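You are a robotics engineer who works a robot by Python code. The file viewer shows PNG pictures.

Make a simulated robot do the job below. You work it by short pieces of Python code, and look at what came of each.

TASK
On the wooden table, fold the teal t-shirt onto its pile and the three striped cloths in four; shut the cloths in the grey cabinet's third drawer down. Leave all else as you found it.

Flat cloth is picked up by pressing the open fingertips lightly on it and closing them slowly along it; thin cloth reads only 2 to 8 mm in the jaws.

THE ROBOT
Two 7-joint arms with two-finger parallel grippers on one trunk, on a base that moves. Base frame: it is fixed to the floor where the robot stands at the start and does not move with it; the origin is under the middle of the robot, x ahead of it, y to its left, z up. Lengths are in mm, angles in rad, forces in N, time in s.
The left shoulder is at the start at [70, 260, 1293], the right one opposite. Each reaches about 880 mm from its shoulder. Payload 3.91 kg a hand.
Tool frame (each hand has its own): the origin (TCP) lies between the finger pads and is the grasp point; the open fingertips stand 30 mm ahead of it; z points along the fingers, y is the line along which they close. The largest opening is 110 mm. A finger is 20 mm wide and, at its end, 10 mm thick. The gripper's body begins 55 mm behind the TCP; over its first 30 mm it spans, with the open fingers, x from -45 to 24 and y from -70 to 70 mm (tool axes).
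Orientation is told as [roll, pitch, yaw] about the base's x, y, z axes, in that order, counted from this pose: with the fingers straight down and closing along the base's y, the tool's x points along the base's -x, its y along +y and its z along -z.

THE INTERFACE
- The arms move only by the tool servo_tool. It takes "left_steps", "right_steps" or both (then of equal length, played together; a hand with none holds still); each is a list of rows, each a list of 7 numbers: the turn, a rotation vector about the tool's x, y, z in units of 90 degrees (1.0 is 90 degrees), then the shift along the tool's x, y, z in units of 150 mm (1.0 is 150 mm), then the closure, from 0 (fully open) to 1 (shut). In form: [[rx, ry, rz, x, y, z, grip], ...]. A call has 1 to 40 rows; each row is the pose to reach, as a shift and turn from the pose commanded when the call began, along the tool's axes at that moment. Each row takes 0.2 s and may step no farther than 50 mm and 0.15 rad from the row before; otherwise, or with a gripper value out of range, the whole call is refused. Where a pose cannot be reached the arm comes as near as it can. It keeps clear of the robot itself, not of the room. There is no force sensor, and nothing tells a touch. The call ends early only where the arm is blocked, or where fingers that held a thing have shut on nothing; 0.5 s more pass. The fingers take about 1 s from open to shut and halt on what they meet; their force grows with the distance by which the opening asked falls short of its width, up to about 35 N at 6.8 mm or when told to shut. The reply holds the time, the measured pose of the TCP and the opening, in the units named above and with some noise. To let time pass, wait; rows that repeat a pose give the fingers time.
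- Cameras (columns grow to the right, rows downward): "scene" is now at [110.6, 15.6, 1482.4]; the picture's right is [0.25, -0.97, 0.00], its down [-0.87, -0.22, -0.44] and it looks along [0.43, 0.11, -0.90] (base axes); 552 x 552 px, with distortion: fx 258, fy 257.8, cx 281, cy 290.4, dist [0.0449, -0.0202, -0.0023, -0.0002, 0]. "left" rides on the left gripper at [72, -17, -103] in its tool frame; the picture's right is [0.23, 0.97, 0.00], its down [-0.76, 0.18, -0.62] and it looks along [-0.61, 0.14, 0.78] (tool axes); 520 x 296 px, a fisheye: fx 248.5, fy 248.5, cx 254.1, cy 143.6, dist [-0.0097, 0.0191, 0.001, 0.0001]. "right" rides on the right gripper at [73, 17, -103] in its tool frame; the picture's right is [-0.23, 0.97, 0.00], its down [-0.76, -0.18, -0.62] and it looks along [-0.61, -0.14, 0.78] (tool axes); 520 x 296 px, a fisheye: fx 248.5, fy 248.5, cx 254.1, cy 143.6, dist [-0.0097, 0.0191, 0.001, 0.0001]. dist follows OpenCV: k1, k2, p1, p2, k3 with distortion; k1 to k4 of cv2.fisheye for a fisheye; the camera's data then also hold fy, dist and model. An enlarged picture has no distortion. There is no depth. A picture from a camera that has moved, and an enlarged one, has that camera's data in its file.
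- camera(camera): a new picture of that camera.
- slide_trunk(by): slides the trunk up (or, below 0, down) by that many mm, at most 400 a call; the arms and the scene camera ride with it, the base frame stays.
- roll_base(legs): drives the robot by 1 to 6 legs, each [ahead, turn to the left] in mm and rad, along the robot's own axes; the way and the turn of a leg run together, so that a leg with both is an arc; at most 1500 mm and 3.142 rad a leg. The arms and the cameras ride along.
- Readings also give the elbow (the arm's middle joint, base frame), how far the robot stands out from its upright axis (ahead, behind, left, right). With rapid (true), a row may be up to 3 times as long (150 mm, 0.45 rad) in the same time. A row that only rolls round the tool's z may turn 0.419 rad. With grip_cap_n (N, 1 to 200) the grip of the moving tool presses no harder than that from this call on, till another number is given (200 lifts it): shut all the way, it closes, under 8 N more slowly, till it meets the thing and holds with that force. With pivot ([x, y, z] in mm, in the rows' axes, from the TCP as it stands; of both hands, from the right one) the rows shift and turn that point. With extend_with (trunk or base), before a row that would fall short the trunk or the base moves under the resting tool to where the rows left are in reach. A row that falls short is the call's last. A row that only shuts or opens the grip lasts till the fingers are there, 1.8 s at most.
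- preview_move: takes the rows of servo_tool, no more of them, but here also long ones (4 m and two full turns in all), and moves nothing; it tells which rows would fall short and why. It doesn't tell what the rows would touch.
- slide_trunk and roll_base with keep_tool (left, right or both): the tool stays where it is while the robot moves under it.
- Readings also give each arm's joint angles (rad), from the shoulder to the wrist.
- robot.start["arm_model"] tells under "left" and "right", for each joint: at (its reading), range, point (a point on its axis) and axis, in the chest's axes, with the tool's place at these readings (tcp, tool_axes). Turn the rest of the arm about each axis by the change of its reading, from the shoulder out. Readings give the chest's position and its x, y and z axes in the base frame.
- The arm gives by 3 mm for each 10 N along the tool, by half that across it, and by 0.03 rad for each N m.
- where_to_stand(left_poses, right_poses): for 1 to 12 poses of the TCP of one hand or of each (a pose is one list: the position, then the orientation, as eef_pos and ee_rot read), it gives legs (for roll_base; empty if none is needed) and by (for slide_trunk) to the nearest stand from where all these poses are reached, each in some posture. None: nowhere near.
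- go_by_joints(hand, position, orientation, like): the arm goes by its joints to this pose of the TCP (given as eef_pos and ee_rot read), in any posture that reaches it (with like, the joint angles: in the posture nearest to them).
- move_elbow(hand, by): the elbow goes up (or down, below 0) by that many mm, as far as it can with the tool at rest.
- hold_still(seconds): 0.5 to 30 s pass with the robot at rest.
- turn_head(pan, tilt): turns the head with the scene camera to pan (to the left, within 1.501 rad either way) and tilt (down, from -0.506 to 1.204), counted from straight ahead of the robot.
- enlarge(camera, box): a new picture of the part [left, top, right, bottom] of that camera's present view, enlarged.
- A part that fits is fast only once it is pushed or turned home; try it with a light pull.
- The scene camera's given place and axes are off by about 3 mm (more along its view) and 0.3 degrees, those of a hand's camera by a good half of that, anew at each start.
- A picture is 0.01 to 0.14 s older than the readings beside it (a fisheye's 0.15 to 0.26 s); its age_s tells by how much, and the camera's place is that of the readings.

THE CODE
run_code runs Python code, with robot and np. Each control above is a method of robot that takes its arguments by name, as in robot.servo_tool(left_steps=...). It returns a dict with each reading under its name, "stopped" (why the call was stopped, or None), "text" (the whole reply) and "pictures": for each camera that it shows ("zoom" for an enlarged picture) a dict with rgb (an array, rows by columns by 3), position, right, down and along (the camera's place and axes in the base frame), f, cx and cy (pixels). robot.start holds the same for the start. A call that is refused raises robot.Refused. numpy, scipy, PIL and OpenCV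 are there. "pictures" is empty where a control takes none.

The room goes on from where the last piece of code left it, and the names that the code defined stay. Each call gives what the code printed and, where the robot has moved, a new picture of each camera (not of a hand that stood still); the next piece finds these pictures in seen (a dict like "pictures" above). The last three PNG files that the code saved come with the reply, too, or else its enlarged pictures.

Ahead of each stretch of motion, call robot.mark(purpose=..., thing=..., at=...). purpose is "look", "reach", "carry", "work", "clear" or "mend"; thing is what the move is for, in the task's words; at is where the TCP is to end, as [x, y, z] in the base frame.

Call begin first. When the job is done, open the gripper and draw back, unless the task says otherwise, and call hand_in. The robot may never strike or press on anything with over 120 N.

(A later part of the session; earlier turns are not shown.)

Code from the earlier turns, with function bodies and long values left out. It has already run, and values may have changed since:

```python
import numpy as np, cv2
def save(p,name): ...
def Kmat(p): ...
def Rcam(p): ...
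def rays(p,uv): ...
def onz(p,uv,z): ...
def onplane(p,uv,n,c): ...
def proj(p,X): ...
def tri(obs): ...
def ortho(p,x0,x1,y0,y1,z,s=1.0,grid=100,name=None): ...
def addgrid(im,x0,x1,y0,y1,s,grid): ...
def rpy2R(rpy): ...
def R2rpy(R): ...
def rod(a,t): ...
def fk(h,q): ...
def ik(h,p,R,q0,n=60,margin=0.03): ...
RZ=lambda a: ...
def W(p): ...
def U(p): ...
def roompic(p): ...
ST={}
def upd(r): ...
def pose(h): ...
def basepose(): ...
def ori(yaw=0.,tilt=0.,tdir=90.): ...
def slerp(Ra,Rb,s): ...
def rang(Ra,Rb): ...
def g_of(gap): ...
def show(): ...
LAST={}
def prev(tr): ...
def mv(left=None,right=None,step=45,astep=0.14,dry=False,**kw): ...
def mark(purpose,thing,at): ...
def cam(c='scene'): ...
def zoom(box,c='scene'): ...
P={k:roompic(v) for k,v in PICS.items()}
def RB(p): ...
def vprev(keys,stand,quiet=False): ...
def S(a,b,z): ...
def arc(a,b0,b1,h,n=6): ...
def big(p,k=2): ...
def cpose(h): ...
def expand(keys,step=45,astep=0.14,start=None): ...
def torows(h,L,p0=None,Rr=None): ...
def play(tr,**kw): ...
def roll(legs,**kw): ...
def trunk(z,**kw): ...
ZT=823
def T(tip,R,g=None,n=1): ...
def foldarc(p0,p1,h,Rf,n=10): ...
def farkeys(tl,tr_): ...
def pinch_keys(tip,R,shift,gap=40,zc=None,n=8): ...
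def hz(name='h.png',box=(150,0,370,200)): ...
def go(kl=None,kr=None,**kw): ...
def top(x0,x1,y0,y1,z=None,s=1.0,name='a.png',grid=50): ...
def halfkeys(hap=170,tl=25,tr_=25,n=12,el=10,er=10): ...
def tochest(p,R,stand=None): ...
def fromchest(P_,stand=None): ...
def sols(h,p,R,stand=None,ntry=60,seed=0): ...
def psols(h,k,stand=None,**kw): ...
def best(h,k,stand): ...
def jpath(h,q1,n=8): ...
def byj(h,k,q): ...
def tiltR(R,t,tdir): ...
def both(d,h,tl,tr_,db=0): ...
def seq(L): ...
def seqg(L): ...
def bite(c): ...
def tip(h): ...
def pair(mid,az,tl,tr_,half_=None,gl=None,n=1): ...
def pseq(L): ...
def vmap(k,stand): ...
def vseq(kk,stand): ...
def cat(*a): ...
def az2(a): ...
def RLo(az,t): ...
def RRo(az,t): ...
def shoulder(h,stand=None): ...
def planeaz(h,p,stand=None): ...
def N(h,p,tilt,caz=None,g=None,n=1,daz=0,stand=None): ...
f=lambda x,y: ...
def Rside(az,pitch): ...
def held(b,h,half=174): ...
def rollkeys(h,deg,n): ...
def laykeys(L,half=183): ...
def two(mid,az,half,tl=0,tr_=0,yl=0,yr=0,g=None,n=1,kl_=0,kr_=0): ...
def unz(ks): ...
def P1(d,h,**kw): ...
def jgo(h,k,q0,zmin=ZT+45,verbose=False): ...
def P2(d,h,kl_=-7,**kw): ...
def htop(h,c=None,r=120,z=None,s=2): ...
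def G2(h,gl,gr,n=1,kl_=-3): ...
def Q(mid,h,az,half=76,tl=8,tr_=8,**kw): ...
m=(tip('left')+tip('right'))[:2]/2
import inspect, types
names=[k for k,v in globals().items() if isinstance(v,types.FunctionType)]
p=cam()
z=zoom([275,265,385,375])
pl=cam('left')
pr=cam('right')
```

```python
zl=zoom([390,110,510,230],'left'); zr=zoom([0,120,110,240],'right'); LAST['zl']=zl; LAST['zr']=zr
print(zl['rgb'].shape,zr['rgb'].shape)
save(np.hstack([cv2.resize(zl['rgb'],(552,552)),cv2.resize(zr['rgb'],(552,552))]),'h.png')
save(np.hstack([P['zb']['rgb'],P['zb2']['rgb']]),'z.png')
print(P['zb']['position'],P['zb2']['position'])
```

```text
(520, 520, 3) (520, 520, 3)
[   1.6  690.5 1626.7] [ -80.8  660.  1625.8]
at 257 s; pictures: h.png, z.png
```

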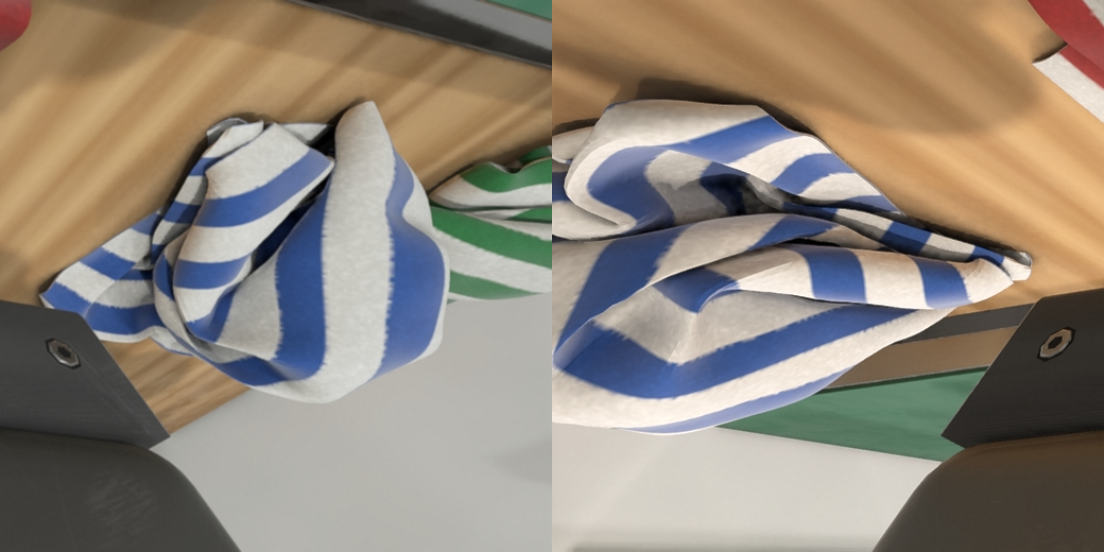

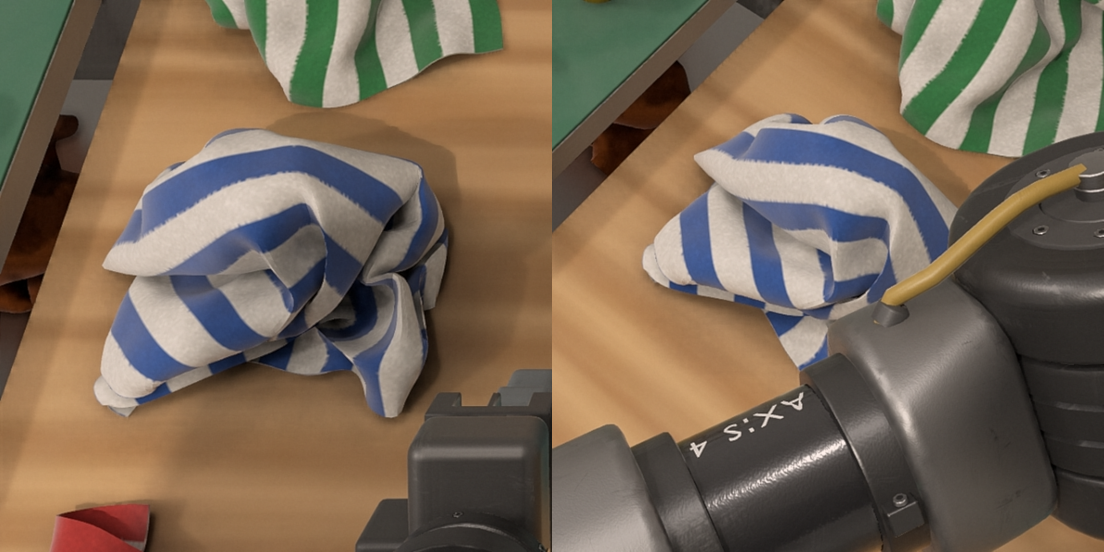

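```python
ims=[]
for k in ['h1','hr','hl','h2','hr2','h3','hl3']:
    p=P[k]; print(k,p['rgb'].shape,np.round(p['position']),np.round(p['along'],2),np.round(p['down'],2))
    im=p['rgb']; s=400/max(im.shape[:2]); im=cv2.resize(im,None,fx=s,fy=s); c=np.zeros((400,400,3),np.uint8); c[:im.shape[0],:im.shape[1]]=im; ims.append(c)
ims.append(np.zeros((400,400,3),np.uint8))
save(np.vstack([np.hstack(ims[:4]),np.hstack(ims[4:])]),'a.png')
zl2=zoom([420,112,480,172],'left'); zr2=zoom([50,150,110,210],'right')
save(np.hstack([zl2['rgb'],zr2['rgb']]),'h.png')
am=robot.start['arm_model']
for h in am: print(h,[np.round(j['range'],2).tolist() for j in am[h]['joints']] if 'joints' in am[h] else am[h].keys())
```

```text
h1 (552, 552, 3) [  13.  690. 1627.] [ 0.1  0.7 -0.8] [-0.1 -0.8 -0.7]
hr (520, 520, 3) [167. 848. 985.] [-0.5  0.8  0.3] [ 0.4 -0.2  0.9]
hl (520, 520, 3) [-137. 1024. 1299.] [ 0.9  0.4 -0. ] [ 0.4 -0.9  0.3]
h2 (552, 552, 3) [  12.  689. 1626.] [ 0.1  0.7 -0.8] [-0.1 -0.8 -0.7]
hr2 (520, 520, 3) [-51. 955. 909.] [0.1 0.9 0.3] [ 0.2 -0.3  0.9]
h3 (552, 552, 3) [  13.  690. 1627.] [ 0.1  0.7 -0.8] [-0.1 -0.8 -0.7]
hl3 (520, 520, 3) [-262.  958. 1179.] [ 0.8  0.6 -0.2] [ 0.6 -0.7  0.4]
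left dict_keys(['at', 'range', 'point', 'axis', 'slides', 'tcp', 'tool_axes'])
right dict_keys(['at', 'range', 'point', 'axis', 'slides', 'tcp', 'tool_axes'])
at 257 s; pictures: a.png, h.png
```

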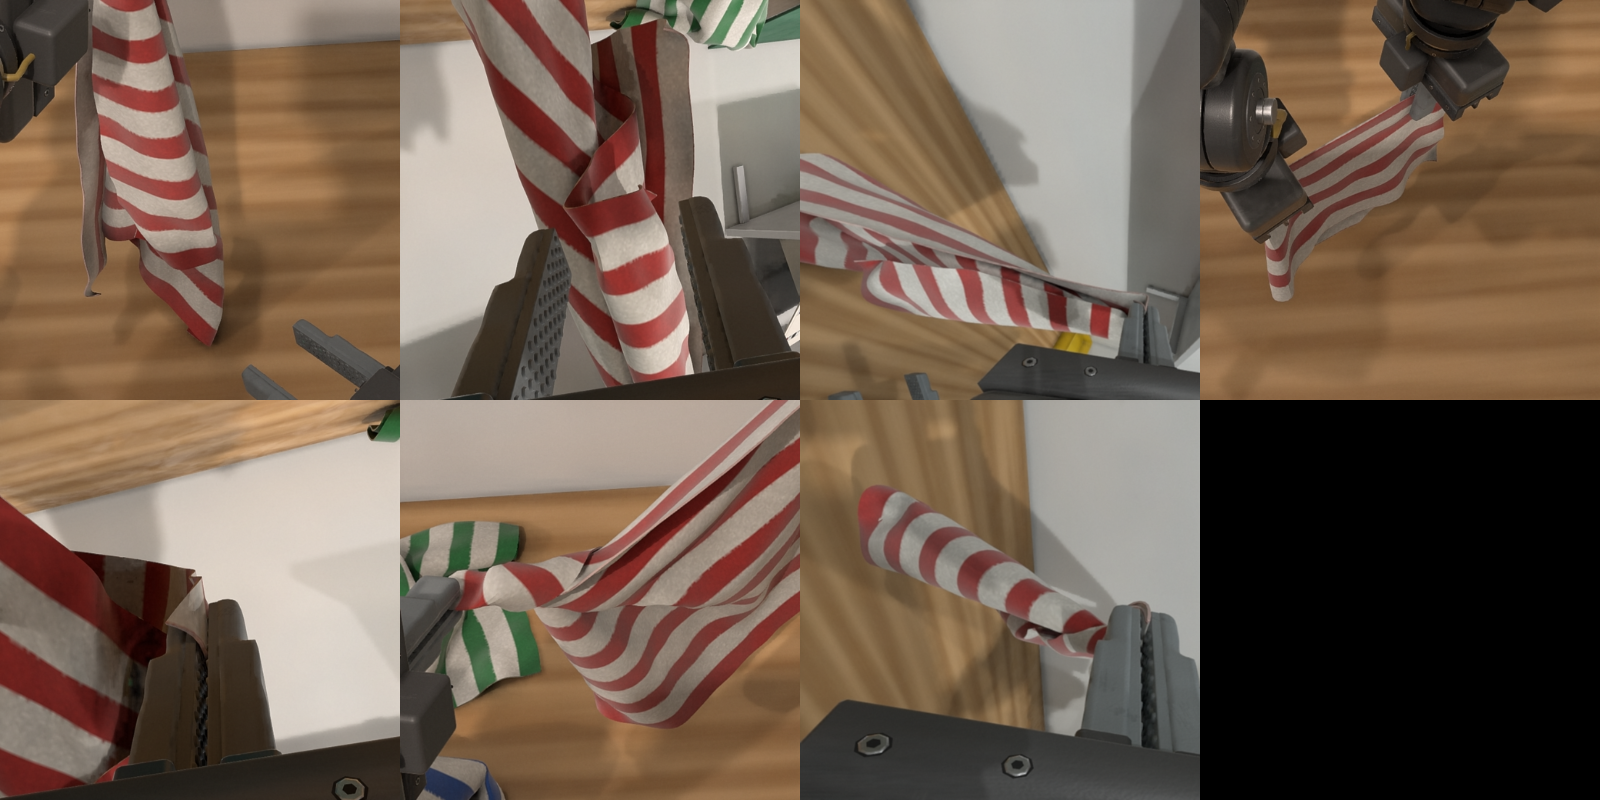

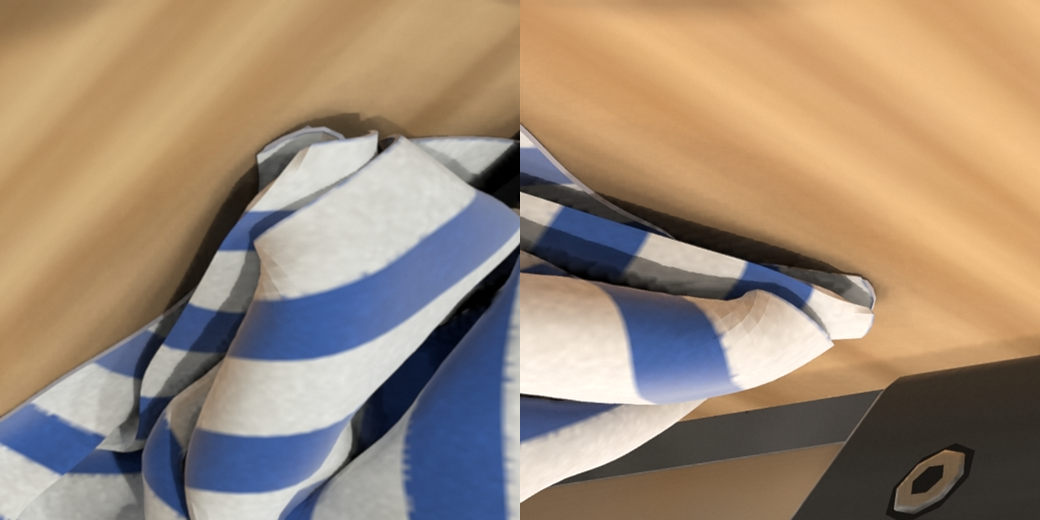

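```python
print(tri([(zl2,(255,240)),(zr2,(240,292))]))
print(tri([(zl2,(398,137)),(zr2,(312,343))]))
print(tri([(zl2,(378,132)),(zr2,(349,335))]))
zl=LAST['zl']; k=520/552
print('A',tri([(zl,(370*k,101*k)),(P['zb2'],(141,155))]))
for h in am: print(h,np.round(am[h]['range'],2).tolist())
im=ortho(P['zb2'],-470,-150,950,1250,850,s=2,grid=50,name='a.png')
```

```text
(array([-338.4, 1017.3,  833.3]), [2.0, 2.0])
(array([-372.4, 1029.6,  831.5]), [1.7, 1.7])
(array([-373.3, 1018.8,  831.5]), [0.4, 0.4])
A (array([-396. , 1090.3,  827.7]), [4.6, 4.6])
left [[-1.15, 2.97], [-0.4, 2.57], [-2.57, 2.57], [0.03, 2.51], [-1.47, 1.47], [-2.01, 2.01], [-3.0, 3.0]]
right [[-1.15, 2.97], [-0.4, 2.57], [-2.57, 2.57], [0.03, 2.51], [-1.47, 1.47], [-2.01, 2.01], [-3.0, 3.0]]
at 257 s; pictures: a.png
```

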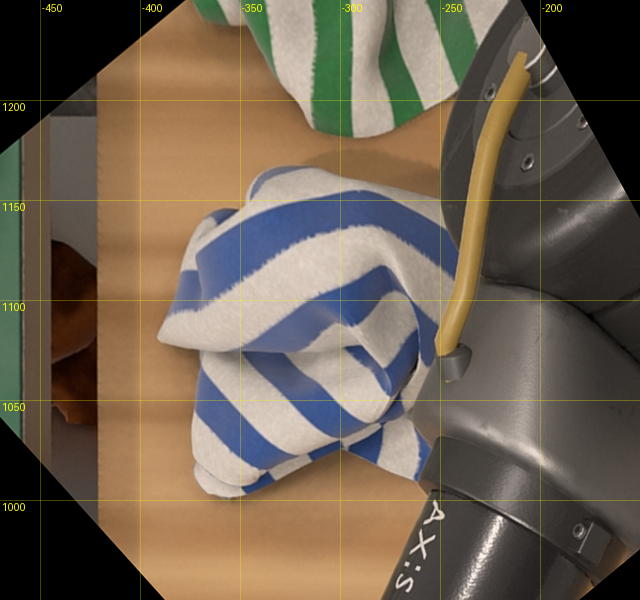

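```python
SD=(2,562,85,1417)
kp=N('left',[-358,1028,826],12,caz=210,stand=SD)
print('pick'); psols('left',kp,SD)
for t in (50,70,85):
    k=N('left',[-10,1090,1335],t,stand=SD); print('lift',t); psols('left',k,SD)
k=T([60,980,990],Rside(110,15)); print('Rside'); psols('right',k,SD)
k=T([-30,1090,950],Rside(105,15)); print('Rside2'); psols('right',k,SD)
```

```text
pick
   left [0.39, -0.29, 0.78, 1.55, 1.25, -1.15, -2.97] elbow chest [ 230.7  171.4 -332.2] room [-148.6  806.8 1084.8]
   left [1.15, -0.29, 2.12, 1.63, 0.77, -0.6, 2.52] elbow chest [ 401.5  177.2 -165.2] room [-139.6  977.4 1251.8]
   left [0.18, -0.13, 0.38, 1.58, 1.13, -1.37, -2.48] elbow chest [ 164.9  223.5 -365.6] room [-206.3  745.8 1051.4]
   left [1.33, -0.11, 2.5, 1.66, 0.53, -0.5, 2.29] elbow chest [ 431.2  235.5 -113.9] room [-195.  1012.1 1303.1]
   left [0.07, -0.05, 0.29, 1.63, 0.75, -1.45, -2.01] elbow chest [ 126.9  249.2 -375.1] room [-235.2  710.1 1041.9]
   left [0.0, 0.0, 0.37, 1.68, 0.01, -1.47, -1.33] elbow chest [  99.7  271.3 -378.2] room [-259.6  684.9 1038.8]
   left [0.04, 0.19, 0.38, 1.59, -1.08, -1.39, -0.25] elbow chest [ 114.3  341.2 -368.1] room [-327.9  705.6 1048.9]
   left [0.1, 0.5, -0.05, 1.55, -1.25, -1.13, 0.36] elbow chest [ 132.4  441.3 -327.6] room [-426.1  732.4 1089.4]
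   left [0.14, 0.62, -0.25, 1.56, -1.21, -1.02, 0.51] elbow chest [ 144.3  473.7 -304.8] room [-457.3  747.1 1112.2]
   left [1.34, 0.72, -2.53, 1.67, -0.39, -0.46, 1.47] elbow chest [353.2 495.2 -92.8] room [-460.5  957.  1324.2]
   left [0.32, 0.81, -0.7, 1.59, -1.07, -0.84, 0.75] elbow chest [ 178.7  519.8 -254.6] room [-500.2  785.3 1162.4]
   left [1.1, 0.87, -2.04, 1.65, -0.63, -0.53, 1.25] elbow chest [ 298.4  532.7 -132.6] room [-502.7  905.7 1284.4]
   left [0.45, 0.87, -0.94, 1.6, -0.99, -0.76, 0.86] elbow chest [ 199.6  533.5 -229.2] room [-512.1  807.3 1187.8]
   left [0.98, 0.91, -1.85, 1.64, -0.7, -0.57, 1.18] elbow chest [ 279.2  539.7 -148.9] room [-511.3  887.1 1268.1]
   left [0.56, 0.91, -1.14, 1.61, -0.93, -0.71, 0.93] elbow chest [ 216.5  540.3 -210. ] room [-517.4  824.8 1207. ]
   left [0.97, 0.91, -1.81, 1.64, -0.71, -0.57, 1.17] elbow chest [ 276.3  540.4 -151.5] room [-512.3  884.3 1265.5]
   left [0.6, 0.91, -1.21, 1.61, -0.91, -0.69, 0.96] elbow chest [ 222.6  541.8 -203.5] room [-518.3  831.  1213.5]
   left [0.86, 0.92, -1.64, 1.63, -0.77, -0.61, 1.11] elbow chest [ 259.7  543.6 -166.5] room [-516.9  868.1 1250.5]
lift 50
   left [2.64, 0.05, -2.49, 2.33, -0.37, -0.48, 1.58] elbow chest [275.1 259.1 319.5] room [-232.1  858.6 1736.5]
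   left [2.38, 0.27, -2.08, 2.33, -0.88, -0.47, 1.59] elbow chest [338.  334.4 258.4] room [-301.7  927.9 1675.4]
   left [2.27, 0.31, -1.93, 2.33, -1.04, -0.47, 1.59] elbow chest [358.2 349.4 230.4] room [-314.9  949.3 1647.4]
   left [2.12, 0.35, -1.71, 2.33, -1.27, -0.47, 1.6] elbow chest [384.8 361.5 186.4] room [-324.6  976.9 1603.4]
   left [2.0, 0.36, -1.55, 2.33, -1.43, -0.46, 1.6] elbow chest [401.7 363.4 152.9] room [-325.   993.9 1569.9]
lift 70
   left [0.44, -0.37, -0.22, 2.48, -0.16, -1.79, -1.65] elbow chest [ 247.3  116.4 -303.2] room [ -92.4  818.5 1113.8]
   left [0.51, -0.18, -0.39, 2.47, 0.02, -1.79, -1.56] elbow chest [ 274.3  179.1 -309.4] room [-152.6  850.9 1107.6]
   left [2.51, -0.09, -2.54, 2.48, -0.52, -1.13, 1.82] elbow chest [312.2 209.8 288. ] room [-179.8  891.3 1705. ]
   left [0.57, -0.05, -0.52, 2.48, 0.16, -1.79, -1.49] elbow chest [ 296.9  227.5 -302.5] room [-198.8  877.5 1114.5]
   left [0.63, 0.05, -0.62, 2.48, 0.26, -1.78, -1.44] elbow chest [ 313.4  260.8 -291.2] room [-230.5  897.  1125.8]
   left [0.97, 0.37, -1.13, 2.48, 0.69, -1.74, -1.23] elbow chest [ 377.3  369.2 -194.2] room [-333.   970.  1222.8]
lift 85
Rside
   right [-0.5, -0.37, -0.05, 1.99, -0.45, -0.34, -0.37] elbow chest [ -72.7 -121.5 -323.3] room [ 116.7  479.  1093.7]
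   right [-0.47, -0.19, -0.25, 1.99, -0.21, -0.33, -0.29] elbow chest [ -72.4 -179.3 -342.5] room [ 174.3  474.3 1074.5]
   right [-0.4, -0.01, -0.48, 1.99, 0.06, -0.32, -0.2] elbow chest [ -53.1 -241.8 -358.6] room [ 238.3  488.  1058.4]
   right [-0.32, 0.12, -0.66, 1.99, 0.26, -0.33, -0.13] elbow chest [ -26.4 -285.7 -366.3] room [ 284.3  510.8 1050.7]
   right [-0.18, 0.26, -0.92, 1.98, 0.53, -0.35, -0.04] elbow chest [  22.  -332.9 -369.5] room [ 335.5  554.9 1047.5]
   right [-0.01, 0.35, -1.2, 1.97, 0.78, -0.39, 0.04] elbow chest [  77.9 -363.6 -365.1] room [ 371.   607.9 1051.9]
   right [0.5, 0.35, -1.98, 1.92, 1.43, -0.57, 0.21] elbow chest [ 233.8 -364.3 -326.2] room [ 385.3  763.1 1090.8]
   right [0.02, 0.36, -1.25, 1.97, 0.82, -0.4, 0.05] elbow chest [  87.6 -367.  -363.8] room [ 375.2  617.3 1053.2]
   right [0.43, 0.38, -1.86, 1.93, 1.33, -0.54, 0.19] elbow chest [ 211.4 -371.8 -334.1] room [ 390.8  740.2 1082.9]
   right [0.08, 0.38, -1.34, 1.96, 0.9, -0.42, 0.07] elbow chest [ 106.7 -372.5 -360.7] room [ 382.4  635.8 1056.3]
   right [0.2, 0.4, -1.51, 1.95, 1.04, -0.45, 0.12] elbow chest [ 141.9 -378.1 -353.6] room [ 391.   670.4 1063.4]
Rside2
   right [-0.16, -0.37, -0.37, 1.49, 0.09, -0.14, -0.41] elbow chest [  42.4 -112.4 -348.6] room [ 117.7  594.4 1068.4]
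   right [-0.06, -0.2, -0.66, 1.47, 0.36, -0.18, -0.18] elbow chest [  72.2 -167.2 -368. ] room [ 174.9  619.3 1049. ]
   right [0.02, -0.11, -0.84, 1.46, 0.51, -0.22, -0.05] elbow chest [  98.2 -195.1 -372.9] room [ 204.9  642.9 1044.1]
   right [0.92, -0.11, -2.53, 1.3, 1.31, -1.16, 1.1] elbow chest [ 353.  -200.9 -245.9] room [ 232.9  896.1 1171.1]
   right [0.2, 0.01, -1.19, 1.43, 0.77, -0.35, 0.2] elbow chest [ 157.7 -234.5 -368.4] room [ 249.4  698.7 1048.6]
   right [0.38, 0.06, -1.5, 1.39, 0.96, -0.49, 0.4] elbow chest [ 212.1 -251.3 -351.8] room [ 270.8  751.4 1065.2]
   right [0.53, 0.06, -1.76, 1.36, 1.09, -0.63, 0.56] elbow chest [ 255.3 -252.9 -331.1] room [ 276.2  794.3 1085.9]
at 257 s; pictures: none, as the robot has not moved
```

```python
mark('reach','blue striped cloth',[-358,1028,900])
c,hd=basepose()
roll([[0,float(np.radians(85)-hd)]]); show()
kw_=T([170,960,1010],Rside(115,15),g_of(70))
q,e,a=ik('right',*tochest(kw_[0],kw_[1]),np.array([-0.4,0.1,-0.5,2.0,0.1,-0.3,-0.2])); print(np.round(q,2),e,a); jpath('right',q)
kl=[N('left',[-358,1028,935],12,caz=210,g=g_of(70))]
mv(kl,None,dry=True); mv(kl,[kw_],dry=True)
```

```text
t=259.8 base [   0.9  561.8 1417.4] hd 85.7
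 left [-172.2  915.   912.8] z-axis [0.1, 0.1, -0.99] close [0.69, 0.71, 0.14] gap 32.5 elbow [-399.8  975.5 1287. ] q [1.23, 0.54, -2.16, 2.06, -0.85, -0.7, 0.65]
 right [-56.4 807.6 912.1] z-axis [-0.15, 0.14, -0.98] close [-0.7, -0.72, 0.0] gap 32.5 elbow [ 183.8  902.5 1188. ] q [0.92, -0.2, -1.91, 1.75, -1.39, -0.85, 2.66]
[-0.4  0.4 -0.4  2.2 -0.1 -0.3  0.2] 0.005857483724798783 3.0853506687014425e-05
   tip [-61.1 811.9 882.9] elbow [ 183.4  902.6 1187.6]
   tip [-125.5  742.8  909.5] elbow [ 206.3  867.2 1142.9]
   tip [-178.2  718.8  957.1] elbow [ 230.2  823.7 1104.4]
   tip [-206.1  739.1 1005.3] elbow [ 255.   773.3 1074. ]
   tip [-199.3  791.6 1037.7] elbow [ 280.6  717.5 1053.1]
   tip [-153.5  856.8 1047. ] elbow [ 306.9  658.2 1042.9]
   tip [ -70.7  914.9 1036.8] elbow [ 333.8  598.  1044.2]
   tip [  41.4  951.2 1019.2] elbow [ 361.1  539.2 1057.2]
   tip [ 170.  960. 1010.] elbow [ 388.5  484.7 1081.5]
10 rows: every row is in reach
10 rows: right hand would fall short: row 6, 7, 8, 9, 10 (row 6: joint 3, 7 at its end (1 is at the shoulder); short by 19.0 mm and 0.07 rad; another posture of the arm reaches the last pose; with extend_with the robot looks for a place from which the rows are in reach)
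at 260 s; pictures: scene, right, left
```

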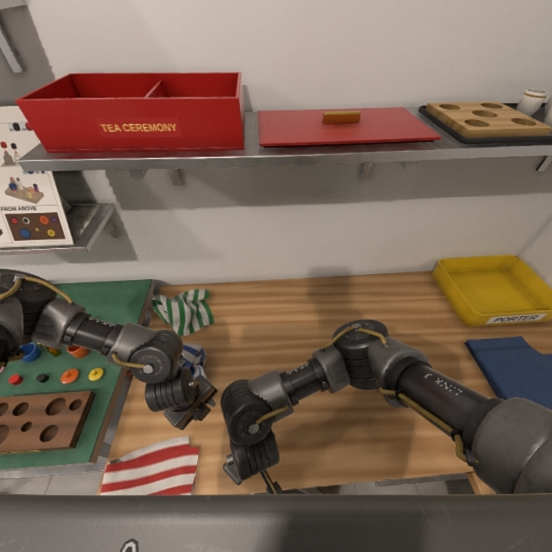

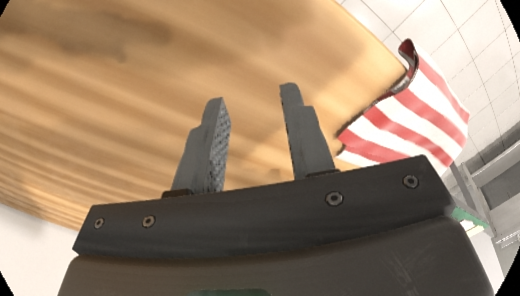

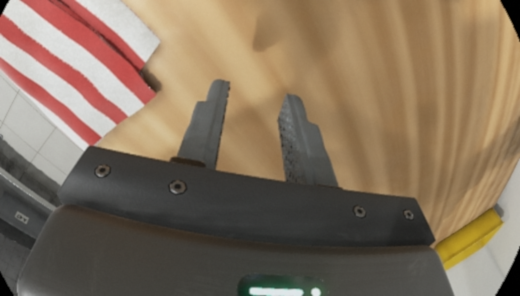

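```python
mark('reach','blue striped cloth',[-358,1028,856])
go([N('left',[-358,1024,925],12,caz=205,g=g_of(70))],None); show()
htop('left',c=[-340,1050],r=110,z=838,s=3)
```

```text
["left joints allow a turn about the tool's z of: [4.363, -1.745]"]
t=262.1 base [   1.2  562.  1417.3] hd 85.7
 left [-356.3 1018.3  954.3] z-axis [-0.06, 0.2, -0.98] close [-0.42, 0.89, 0.21] gap 70.0 elbow [-528.9  902.4 1350. ] q [1.35, 0.96, -2.07, 1.92, -0.88, -0.54, 1.37]
 right [-56.2 807.6 911.9] z-axis [-0.15, 0.14, -0.98] close [-0.7, -0.72, 0.0] gap 32.5 elbow [ 183.8  902.5 1187. ] q [0.92, -0.2, -1.91, 1.75, -1.39, -0.85, 2.66]
at 262 s; pictures: scene, left
```

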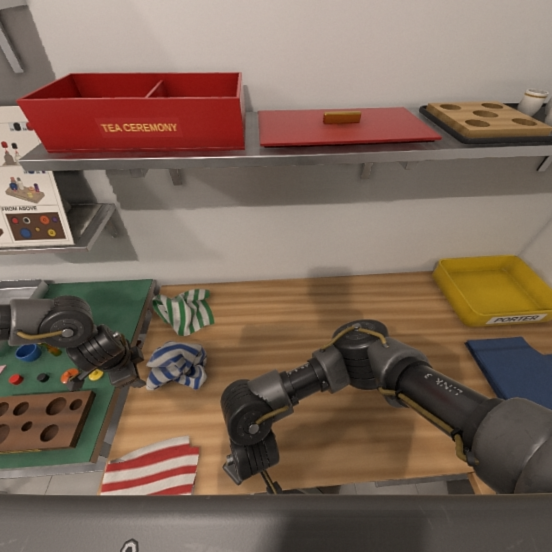

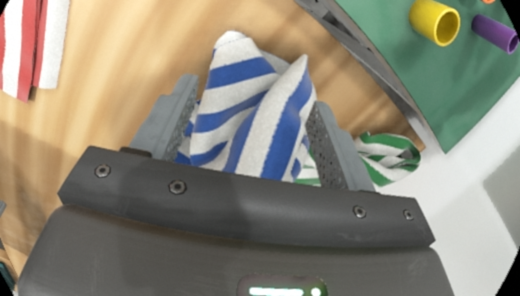

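```python
z=zoom([185,10,335,160],'left'); LAST['z']=z; save(z['rgb'],'z.png')
im=htop('left',c=[-350,1050],r=90,z=836,s=3); print(type(im))
ortho(LAST['left'],-440,-260,960,1140,836,s=3,grid=50,name='a.png');
```

```text
<class 'numpy.ndarray'>
at 262 s; pictures: z.png, a.png
```

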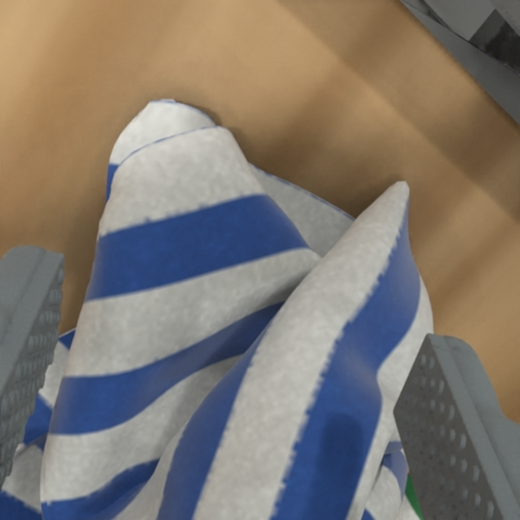

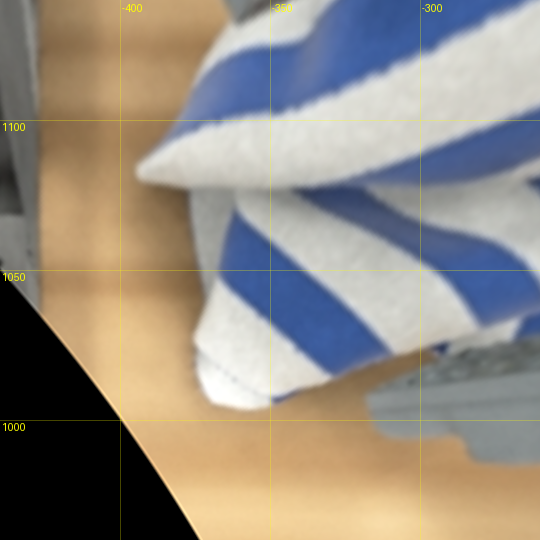

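```python
mark('reach','blue striped cloth',[-352,1027,854])
Rb=N('left',[-352,1027,824],12,caz=205)[1]
go([T([-352,1027,850],Rb,g_of(70)),T([-352,1027,826],Rb,g_of(70),2),T([-352,1027,826],Rb,1.0,7),T([-352,1027,826],Rb,1.0,1)],None); show()
def simq(h,keys,q0=None,n=6):
    q=np.array(ST[h+'_joint angles']) if q0 is None else np.array(q0); p0,R0=cpose(h) if q0 is None else (None,None)
    out=[]
    for k in keys:
        if p0 is None: p0,R0=k[0],k[1]
        for s in np.linspace(0,1,n+1)[1:]:
            q,e,a=ik(h,*tochest(p0+(k[0]-p0)*s,slerp(R0,k[1],s)),q)
        p0,R0=k[0],k[1]; x,R,P_,A=fk(h,q); print('  ',np.round(q,2).tolist(),round(e,1),round(a,3),'elbow',fromchest(P_[3]))
    return q
for t in (60,75):
    kl=[N('left',[-345,1035,930],20,caz=200),N('left',[-250,1075,1180],50),N('left',[-10,1130,1335],t)]
    print(t); simq('left',kl); mv(kl,None,dry=True); psols('left',kl[-1])
```

```text
["left joints allow a turn about the tool's z of: [4.363, -2.094]"]
t=275.5 base [   1.7  561.7 1417.4] hd 85.7
 left [-350.4 1020.5  856.9] z-axis [-0.05, 0.2, -0.98] close [-0.42, 0.89, 0.2] gap 8.8 elbow [-498.9  909.9 1288. ] q [1.13, 0.84, -2.09, 1.66, -0.61, -0.53, 1.19]
 right [-55.9 807.5 912.1] z-axis [-0.15, 0.14, -0.98] close [-0.7, -0.72, 0.0] gap 32.5 elbow [ 183.8  902.5 1188. ] q [0.92, -0.2, -1.91, 1.75, -1.39, -0.85, 2.66]
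60
   [1.32, 0.95, -2.08, 1.99, -0.81, -0.73, 1.29] 0.0 0.0 elbow [-526.1  903.6 1343.7]
   [1.88, 0.61, -2.2, 2.48, -1.44, -0.99, 2.03] 25.3 0.019 elbow [-424.1  979.8 1498.5]
   [2.02, 0.36, -1.74, 2.28, -1.25, -0.74, 1.53] 0.0 0.0 elbow [-331.5  989.1 1571. ]
16 rows: left hand would fall short: row 9, 10, 11, 12, 13 (row 9: joint 3, 4 at its end (1 is at the shoulder); short by 40.0 mm and 0.087 rad; another posture of the arm reaches the last pose; with extend_with the robot looks for a place from which the rows are in reach)
   left [0.62, -0.37, -0.18, 2.29, -0.2, -1.93, -1.56] elbow chest [ 297.6  117.7 -268.3] room [ -93.4  867.3 1149.1]
   left [0.65, -0.26, -0.3, 2.29, -0.02, -1.93, -1.57] elbow chest [ 312.3  155.1 -272.6] room [-129.5  884.8 1144.8]
   left [2.48, 0.1, -2.44, 2.29, -0.49, -0.72, 1.55] elbow chest [321.4 276.6 284. ] room [-250.   903.  1701.4]
   left [0.89, 0.13, -0.81, 2.29, 0.7, -1.93, -1.59] elbow chest [ 376.7  288.5 -221.8] room [-257.7  959.  1195.6]
   left [2.34, 0.22, -2.21, 2.28, -0.76, -0.73, 1.54] elbow chest [351.4 319.9 247.7] room [-291.   936.2 1665.1]
   left [1.32, 0.33, -1.44, 2.28, 1.42, -1.94, -1.62] elbow chest [427.2 354.5 -86.9] room [-319.7 1014.3 1330.5]
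   left [2.05, 0.35, -1.79, 2.28, -1.2, -0.73, 1.53] elbow chest [396.7 362.3 164. ] room [-329.8  984.5 1581.4]
   left [1.94, 0.37, -1.63, 2.28, -1.36, -0.74, 1.53] elbow chest [410.5 367.3 129.1] room [-333.7  998.6 1546.5]
75
   [1.32, 0.95, -2.08, 1.99, -0.81, -0.73, 1.29] 0.0 0.0 elbow [-526.1  903.6 1343.7]
   [1.88, 0.61, -2.2, 2.48, -1.44, -0.99, 2.03] 25.3 0.019 elbow [-424.1  979.8 1498.5]
   [2.06, 0.22, -2.0, 2.37, -1.31, -1.17, 1.88] 0.2 0.001 elbow [-280.8  991.2 1583.6]
16 rows: left hand would fall short: row 9, 10, 11, 12, 13, 14, 15, 16 (row 9: joint 3, 4 at its end (1 is at the shoulder); short by 40.0 mm and 0.087 rad; another posture of the arm reaches the last pose; with extend_with the robot looks for a place from which the rows are in reach)
   left [0.42, -0.37, -0.17, 2.36, -0.22, -1.56, -1.62] elbow chest [ 241.7  117.8 -307.1] room [ -97.6  811.6 1110.3]
   left [0.45, -0.26, -0.28, 2.36, -0.09, -1.56, -1.6] elbow chest [ 254.9  153.9 -313.9] room [-132.6  827.5 1103.5]
   left [0.51, -0.11, -0.43, 2.36, 0.09, -1.56, -1.54] elbow chest [ 276.6  206.1 -313.7] room [-183.   853.  1103.7]
   left [2.4, -0.02, -2.54, 2.36, -0.5, -1.19, 1.69] elbow chest [344.1 233.8 261.4] room [-205.6  922.4 1678.8]
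   left [0.6, 0.06, -0.62, 2.36, 0.31, -1.56, -1.49] elbow chest [ 305.2  265.2 -297.8] room [-239.8  885.9 1119.6]
   left [2.25, 0.12, -2.28, 2.37, -0.91, -1.18, 1.79] elbow chest [377.  282.7 222.1] room [-251.9  958.9 1639.5]
   left [0.64, 0.12, -0.69, 2.36, 0.39, -1.56, -1.47] elbow chest [ 316.3  285.7 -287.6] room [-259.5  898.5 1129.8]
   left [2.2, 0.16, -2.2, 2.37, -1.03, -1.18, 1.81] elbow chest [386.3 294.6 207.1] room [-263.1  969.1 1624.5]
   left [0.67, 0.15, -0.73, 2.36, 0.43, -1.56, -1.45] elbow chest [ 321.4  295.  -282.1] room [-268.4  904.4 1135.3]
   left [2.1, 0.21, -2.05, 2.37, -1.23, -1.17, 1.85] elbow chest [401.9 312.  176.8] room [-279.3  985.9 1594.2]
   left [0.72, 0.2, -0.81, 2.36, 0.51, -1.55, -1.44] elbow chest [ 332.5  313.2 -268.9] room [-285.7  916.8 1148.5]
   left [2.0, 0.24, -1.92, 2.37, -1.41, -1.16, 1.88] elbow chest [414.3 323.2 146.9] room [-289.5  999.1 1564.3]
   left [0.82, 0.29, -0.97, 2.36, 0.67, -1.55, -1.41] elbow chest [ 352.1  342.2 -240.3] room [-313.1  938.5 1177.1]
   left [1.48, 0.41, -1.9, 2.37, 1.44, -1.51, -1.24] elbow chest [426.  385.  -41.4] room [-350.2 1015.4 1376. ]
at 276 s; pictures: scene, left
```

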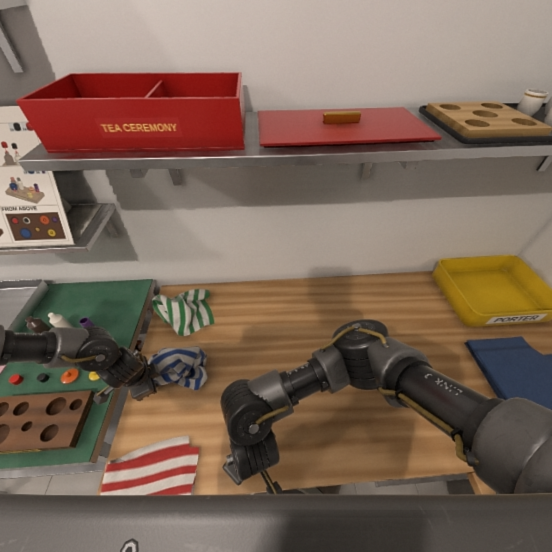

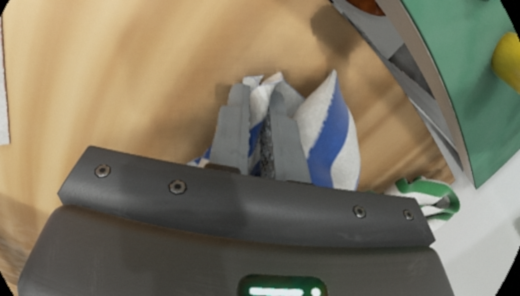

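```python
kl=[N('left',[-335,1035,930],14,caz=200),N('left',[-210,1075,1150],22),N('left',[-10,1110,1325],40)]
simq('left',kl)
mark('carry','blue striped cloth',[-10,1110,1345])
go(kl,None); show()
```

```text
[1.35, 0.91, -2.06, 1.94, -0.88, -0.58, 1.33] 0.0 0.0 elbow [-516.3  915.1 1348.5]
   [1.84, 0.68, -1.91, 2.27, -1.29, -0.33, 1.53] 0.0 0.0 elbow [-445.4  969.8 1490. ]
   [2.07, 0.34, -1.67, 2.13, -1.25, -0.25, 1.4] 0.0 0.0 elbow [-325.8  980.2 1591.7]
["left joints allow a turn about the tool's z of: [4.363, -1.571]"]
t=279.8 base [   1.1  562.2 1417.8] hd 85.7
 left [ -18.1 1093.2 1347.8] z-axis [0.3, 0.57, -0.77] close [0.35, 0.68, 0.64] gap 4.5 elbow [-322.8  974.  1605. ] q [2.12, 0.33, -1.74, 2.13, -1.19, -0.24, 1.42]
 right [-56.2 807.8 912. ] z-axis [-0.15, 0.14, -0.98] close [-0.7, -0.72, 0.0] gap 32.5 elbow [ 183.8  902.5 1188. ] q [0.92, -0.2, -1.91, 1.75, -1.39, -0.85, 2.66]
at 280 s; pictures: scene, left
```

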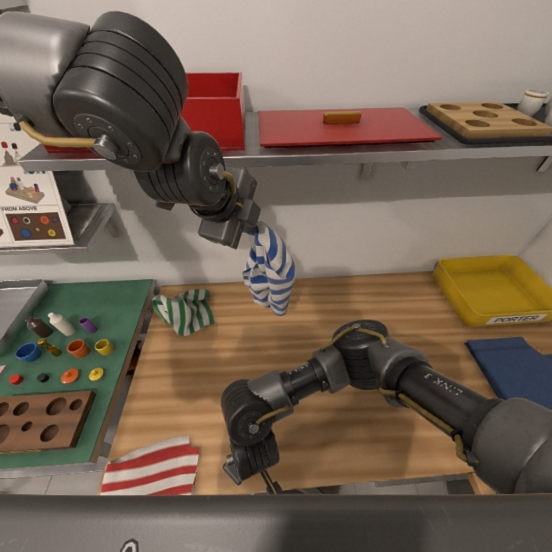

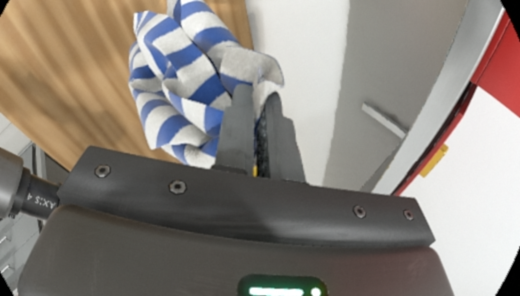

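```python
zh=zoom([215,215,325,325]); zl=zoom([115,0,295,180],'left')
save(np.hstack([zh['rgb'],cv2.resize(zl['rgb'],(552,552))]),'z.png')
```

```text
at 284 s; pictures: z.png
```

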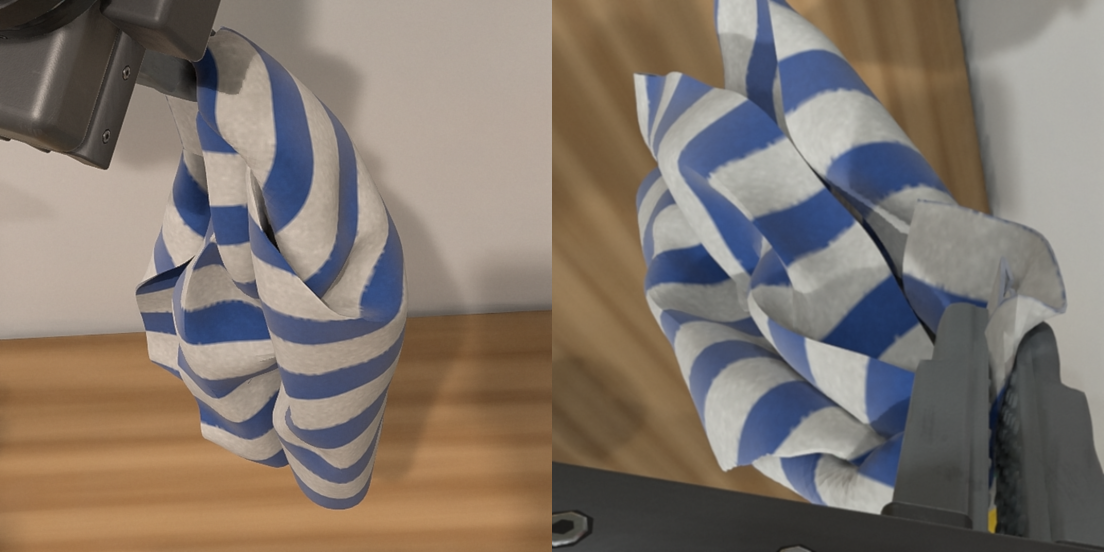

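```python
kw_=T([130,960,1080],Rside(125,10),g_of(70))
q,e,a=ik('right',*tochest(kw_[0],kw_[1]),np.array([-0.3,0.2,-0.6,2.1,0.1,-0.3,-0.2])); print(np.round(q,2),e,a); jpath('right',q,4)
mark('reach','blue striped cloth',[140,940,1085])
byj('right',kw_,q); show()
```

```text
[-0.3  0.5 -0.5  2.3 -0.1 -0.4  0.3] 0.03166458449869958 0.0001394994209927368
   tip [-61.2 812.1 883.3] elbow [ 183.4  903.  1188. ]
   tip [-156.5  725.3  948.4] elbow [ 244.1  833.9 1110.3]
   tip [-172.7  783.4 1030. ] elbow [ 307.8  738.5 1062.2]
   tip [ -65.3  895.4 1061.4] elbow [ 372.8  631.7 1054.1]
   tip [ 130.  960. 1080.] elbow [ 436.8  532.6 1088.4]
t=287.3 base [   1.6  561.9 1417.6] hd 85.7
 left [ -18.  1093.2 1348.6] z-axis [0.3, 0.57, -0.77] close [0.35, 0.68, 0.64] gap 4.5 elbow [-322.8  974.  1605. ] q [2.12, 0.33, -1.74, 2.12, -1.19, -0.24, 1.42]
 right [ 146.5  935.3 1084.9] z-axis [-0.56, 0.81, -0.17] close [-0.82, -0.57, 0.0] gap 32.5 elbow [ 436.6  531.3 1088. ] q [-0.28, 0.52, -0.5, 2.3, -0.08, -0.36, 0.31]
at 287 s; pictures: scene, right
```

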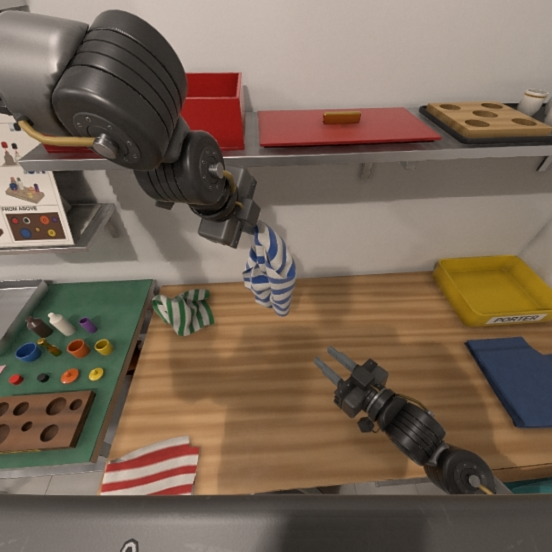

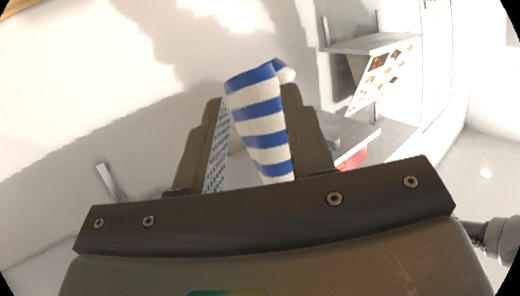

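```python
zh=zoom([215,215,325,325]); zr=zoom([190,45,330,185],'right')
save(np.hstack([zh['rgb'],cv2.resize(zr['rgb'][::-1,::-1],(552,552))]),'z.png')
```

```text
at 288 s; pictures: z.png
```

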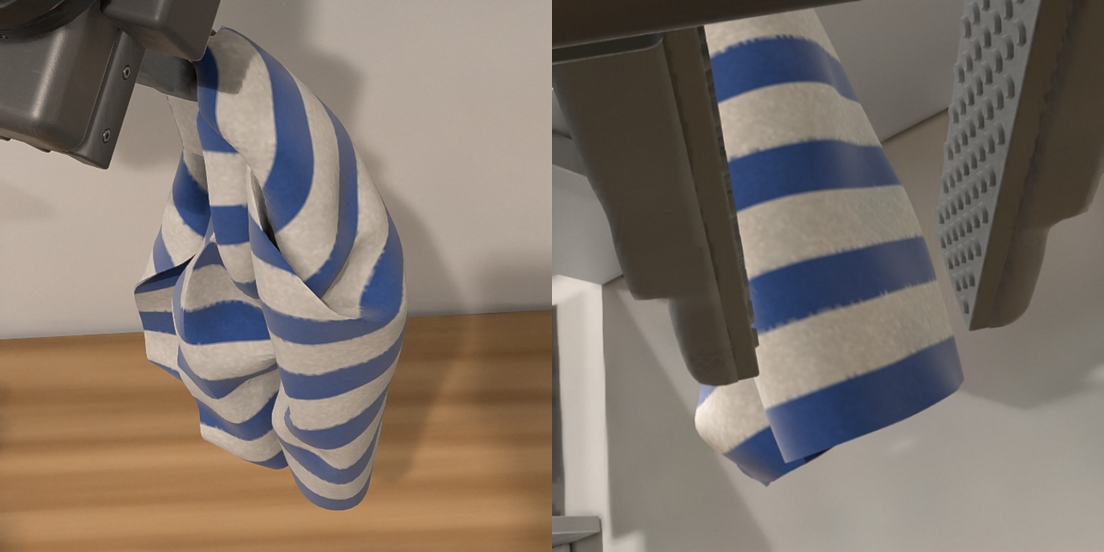

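```python
zh2=zoom([245,265,305,325]); zr2=zoom([215,45,305,135],'right')
save(np.hstack([zh2['rgb'],cv2.resize(zr2['rgb'][::-1,::-1],(552,552))]),'z.png')
g=lambda x,y:(519-(x-552)*520/552,519-y*520/552)
print(tri([(zh,(335,510)),(zr,g(880,425))]))
print(tri([(zh,(300,495)),(zr,g(783,462))]))
print(tri([(zh,(280,466)),(zr,g(768,485))]))
print(proj(zh,[tip('left'),cpose('left')[0]]))
```

```text
(array([  52.6, 1081.9, 1084. ]), [11.3, 11.3])
(array([  25.5, 1083.8, 1086.8]), [0.2, 0.2])
(array([  12.3, 1099.8, 1086.2]), [4.7, 4.7])
[[193.4  80.4]
 [163.9  57.1]]
at 288 s; pictures: z.png
```

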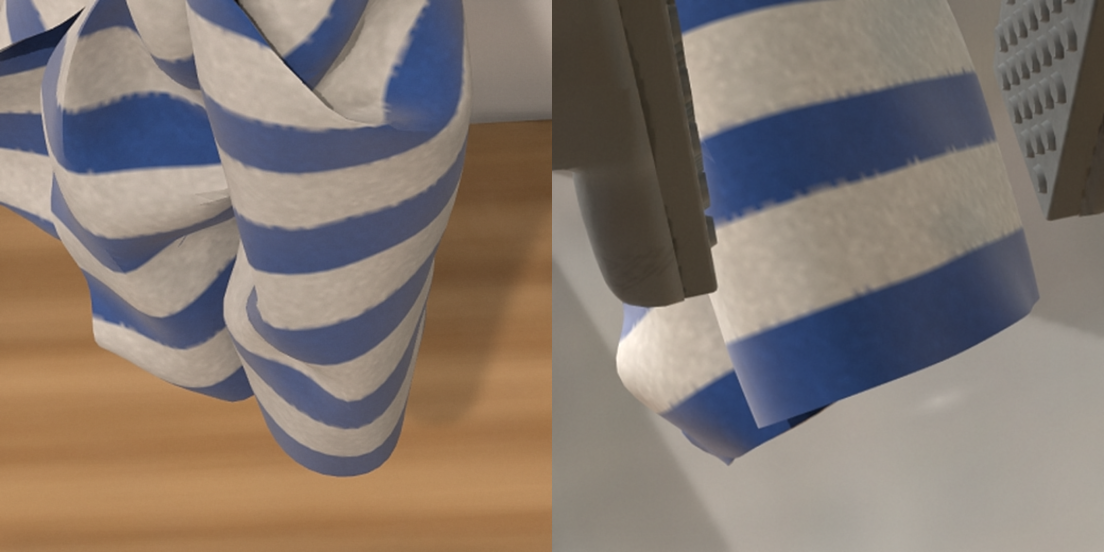

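```python
mark('reach','blue striped cloth',[60,1030,1055])
go(None,[T([45,1055,1052],Rside(120,3),g_of(85))]); show()
zr=zoom([170,20,350,200],'right'); save(zr['rgb'][::-1,::-1],'z.png')
```

```text
["right joints allow a turn about the tool's z of: [2.967, -3.316]"]
t=289.4 base [   1.9  561.9 1417.6] hd 85.7
 left [ -17.6 1093.2 1348.6] z-axis [0.3, 0.57, -0.77] close [0.36, 0.68, 0.64] gap 4.5 elbow [-322.8  974.  1605. ] q [2.12, 0.33, -1.74, 2.12, -1.19, -0.24, 1.42]
 right [  60.7 1029.8 1053.7] z-axis [-0.5, 0.86, -0.06] close [-0.87, -0.5, -0.0] gap 85.0 elbow [ 315.2  599.4 1041. ] q [-0.09, 0.18, -0.59, 1.92, 0.0, -0.23, 0.09]
at 290 s; pictures: scene, right, z.png
```

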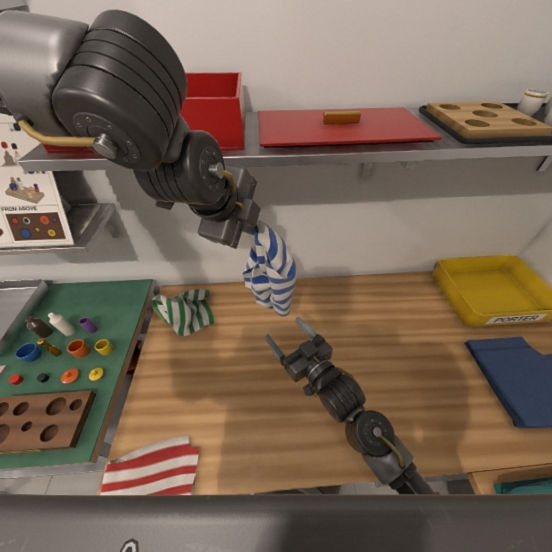

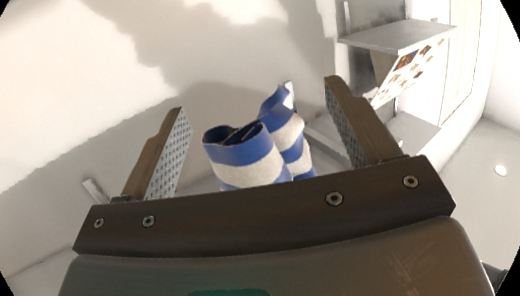

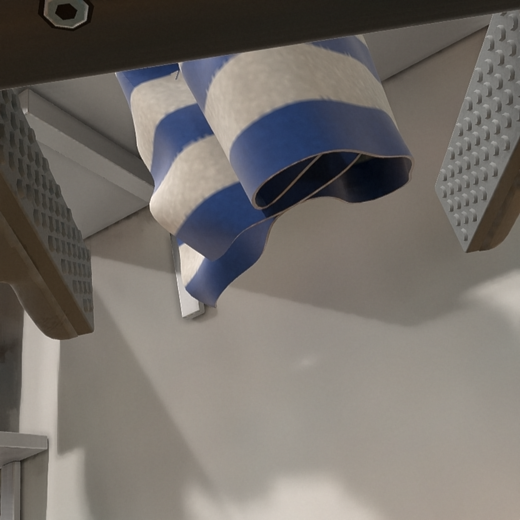

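```python
zr=zoom([235,65,325,155],'right'); zh=zoom([228,240,298,310]); zl=zoom([115,0,235,120],'left')
# epipolar samples of the corner seen by the right camera
save(np.hstack([zh['rgb'],cv2.resize(zr['rgb'][::-1,::-1],(552,552)),cv2.resize(zl['rgb'],(552,552))]),'z.png')
print(zr['position'],zr['along'])
```

```text
[ 99.3 929.9 987.4] [-0.3  0.8  0.6]
at 291 s; pictures: z.png
```

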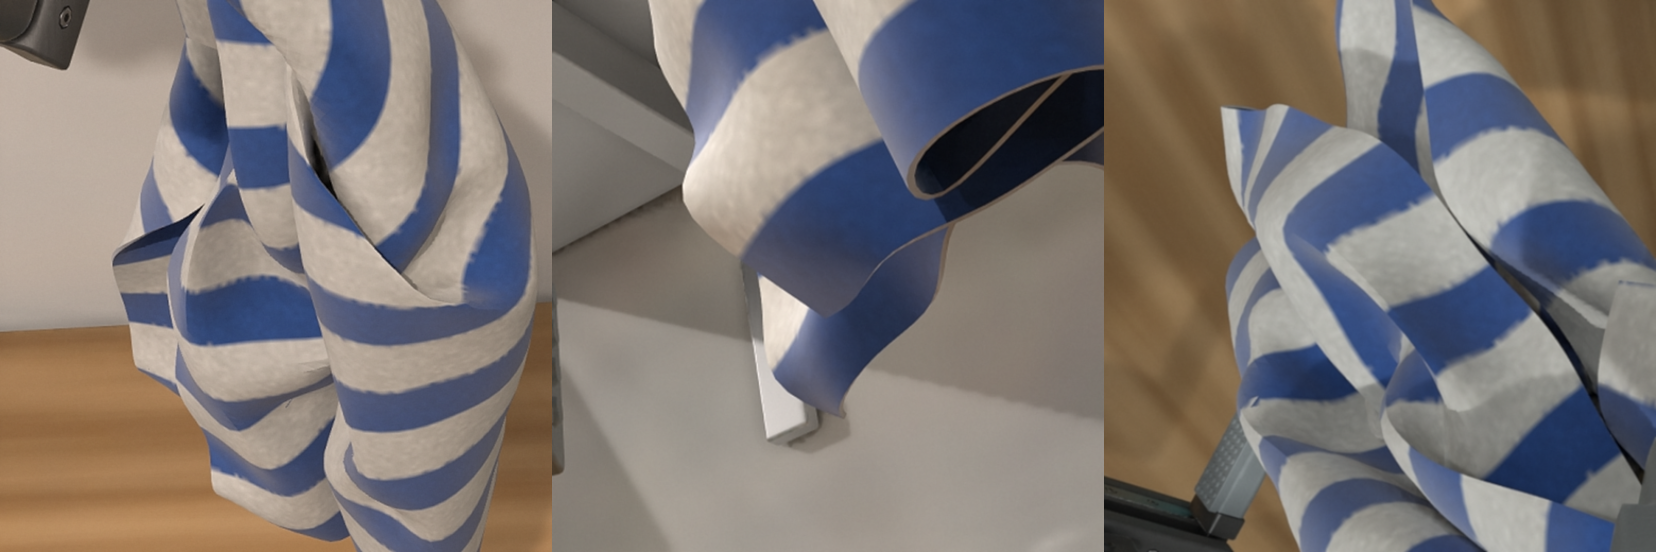

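```python
t1=tri([(zr,g(833,316)),(zr2,g(730,463))]); print('tip1',t1)
print('  w head',tri([(zr,g(833,316)),(zh,(340,541))]), proj(zh,[t1[0]]))
a=tri([(zr,g(745,255)),(zr2,g(662,413))]); print('blue/white on short edge',a, proj(zh,[a[0]]))
b=tri([(zr,g(685,190)),(zr2,g(617,358))]); print('bend',b, proj(zh,[b[0]]))
print('bend head',tri([(zr,g(685,190)),(zh,(213,490))]))
k=520/552
for nm,uv in (('L1',((1222-1104)*k,106*k)),('L2',((1283-1104)*k,105*k)),('L3',((1345-1104)*k,0))):
    print(nm,'tip2',tri([(zr,g(843,415)),(zl,uv)]))
print('tube left',tri([(zr,g(912,185)),(zr2,g(760,428))]))
o=zr['position']; d=rays(zr,[g(843,415)]); print(d)
```

```text
tip1 (array([  -1.6, 1109.1, 1087.5]), [1.2, 1.2])
  w head (array([  10.4, 1099.4, 1083.4]), [7.1, 7.1]) [[283.7 523.4]]
blue/white on short edge (array([ -13.1, 1103.3, 1101.9]), [0.4, 0.4]) [[246.9 512.2]]
bend (array([ -21.3, 1100.5, 1117.2]), [0.2, 0.2]) [[218.4 491.1]]
bend head (array([ -22.5, 1101. , 1117.8]), [0.5, 0.5])
L1 tip2 (array([  -5.2, 1105.3, 1069.9]), [2.8, 2.8])
L2 tip2 (array([  -6.8, 1119.3, 1077.7]), [3.2, 3.2])
L3 tip2 (array([ -27.1, 1150.2, 1091.8]), [1.0, 1.0])
tube left (array([  28. , 1082.1, 1086. ]), [0.0, 0.0])
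[[-0.5  0.8  0.4]]
at 291 s; pictures: none, as the robot has not moved
```

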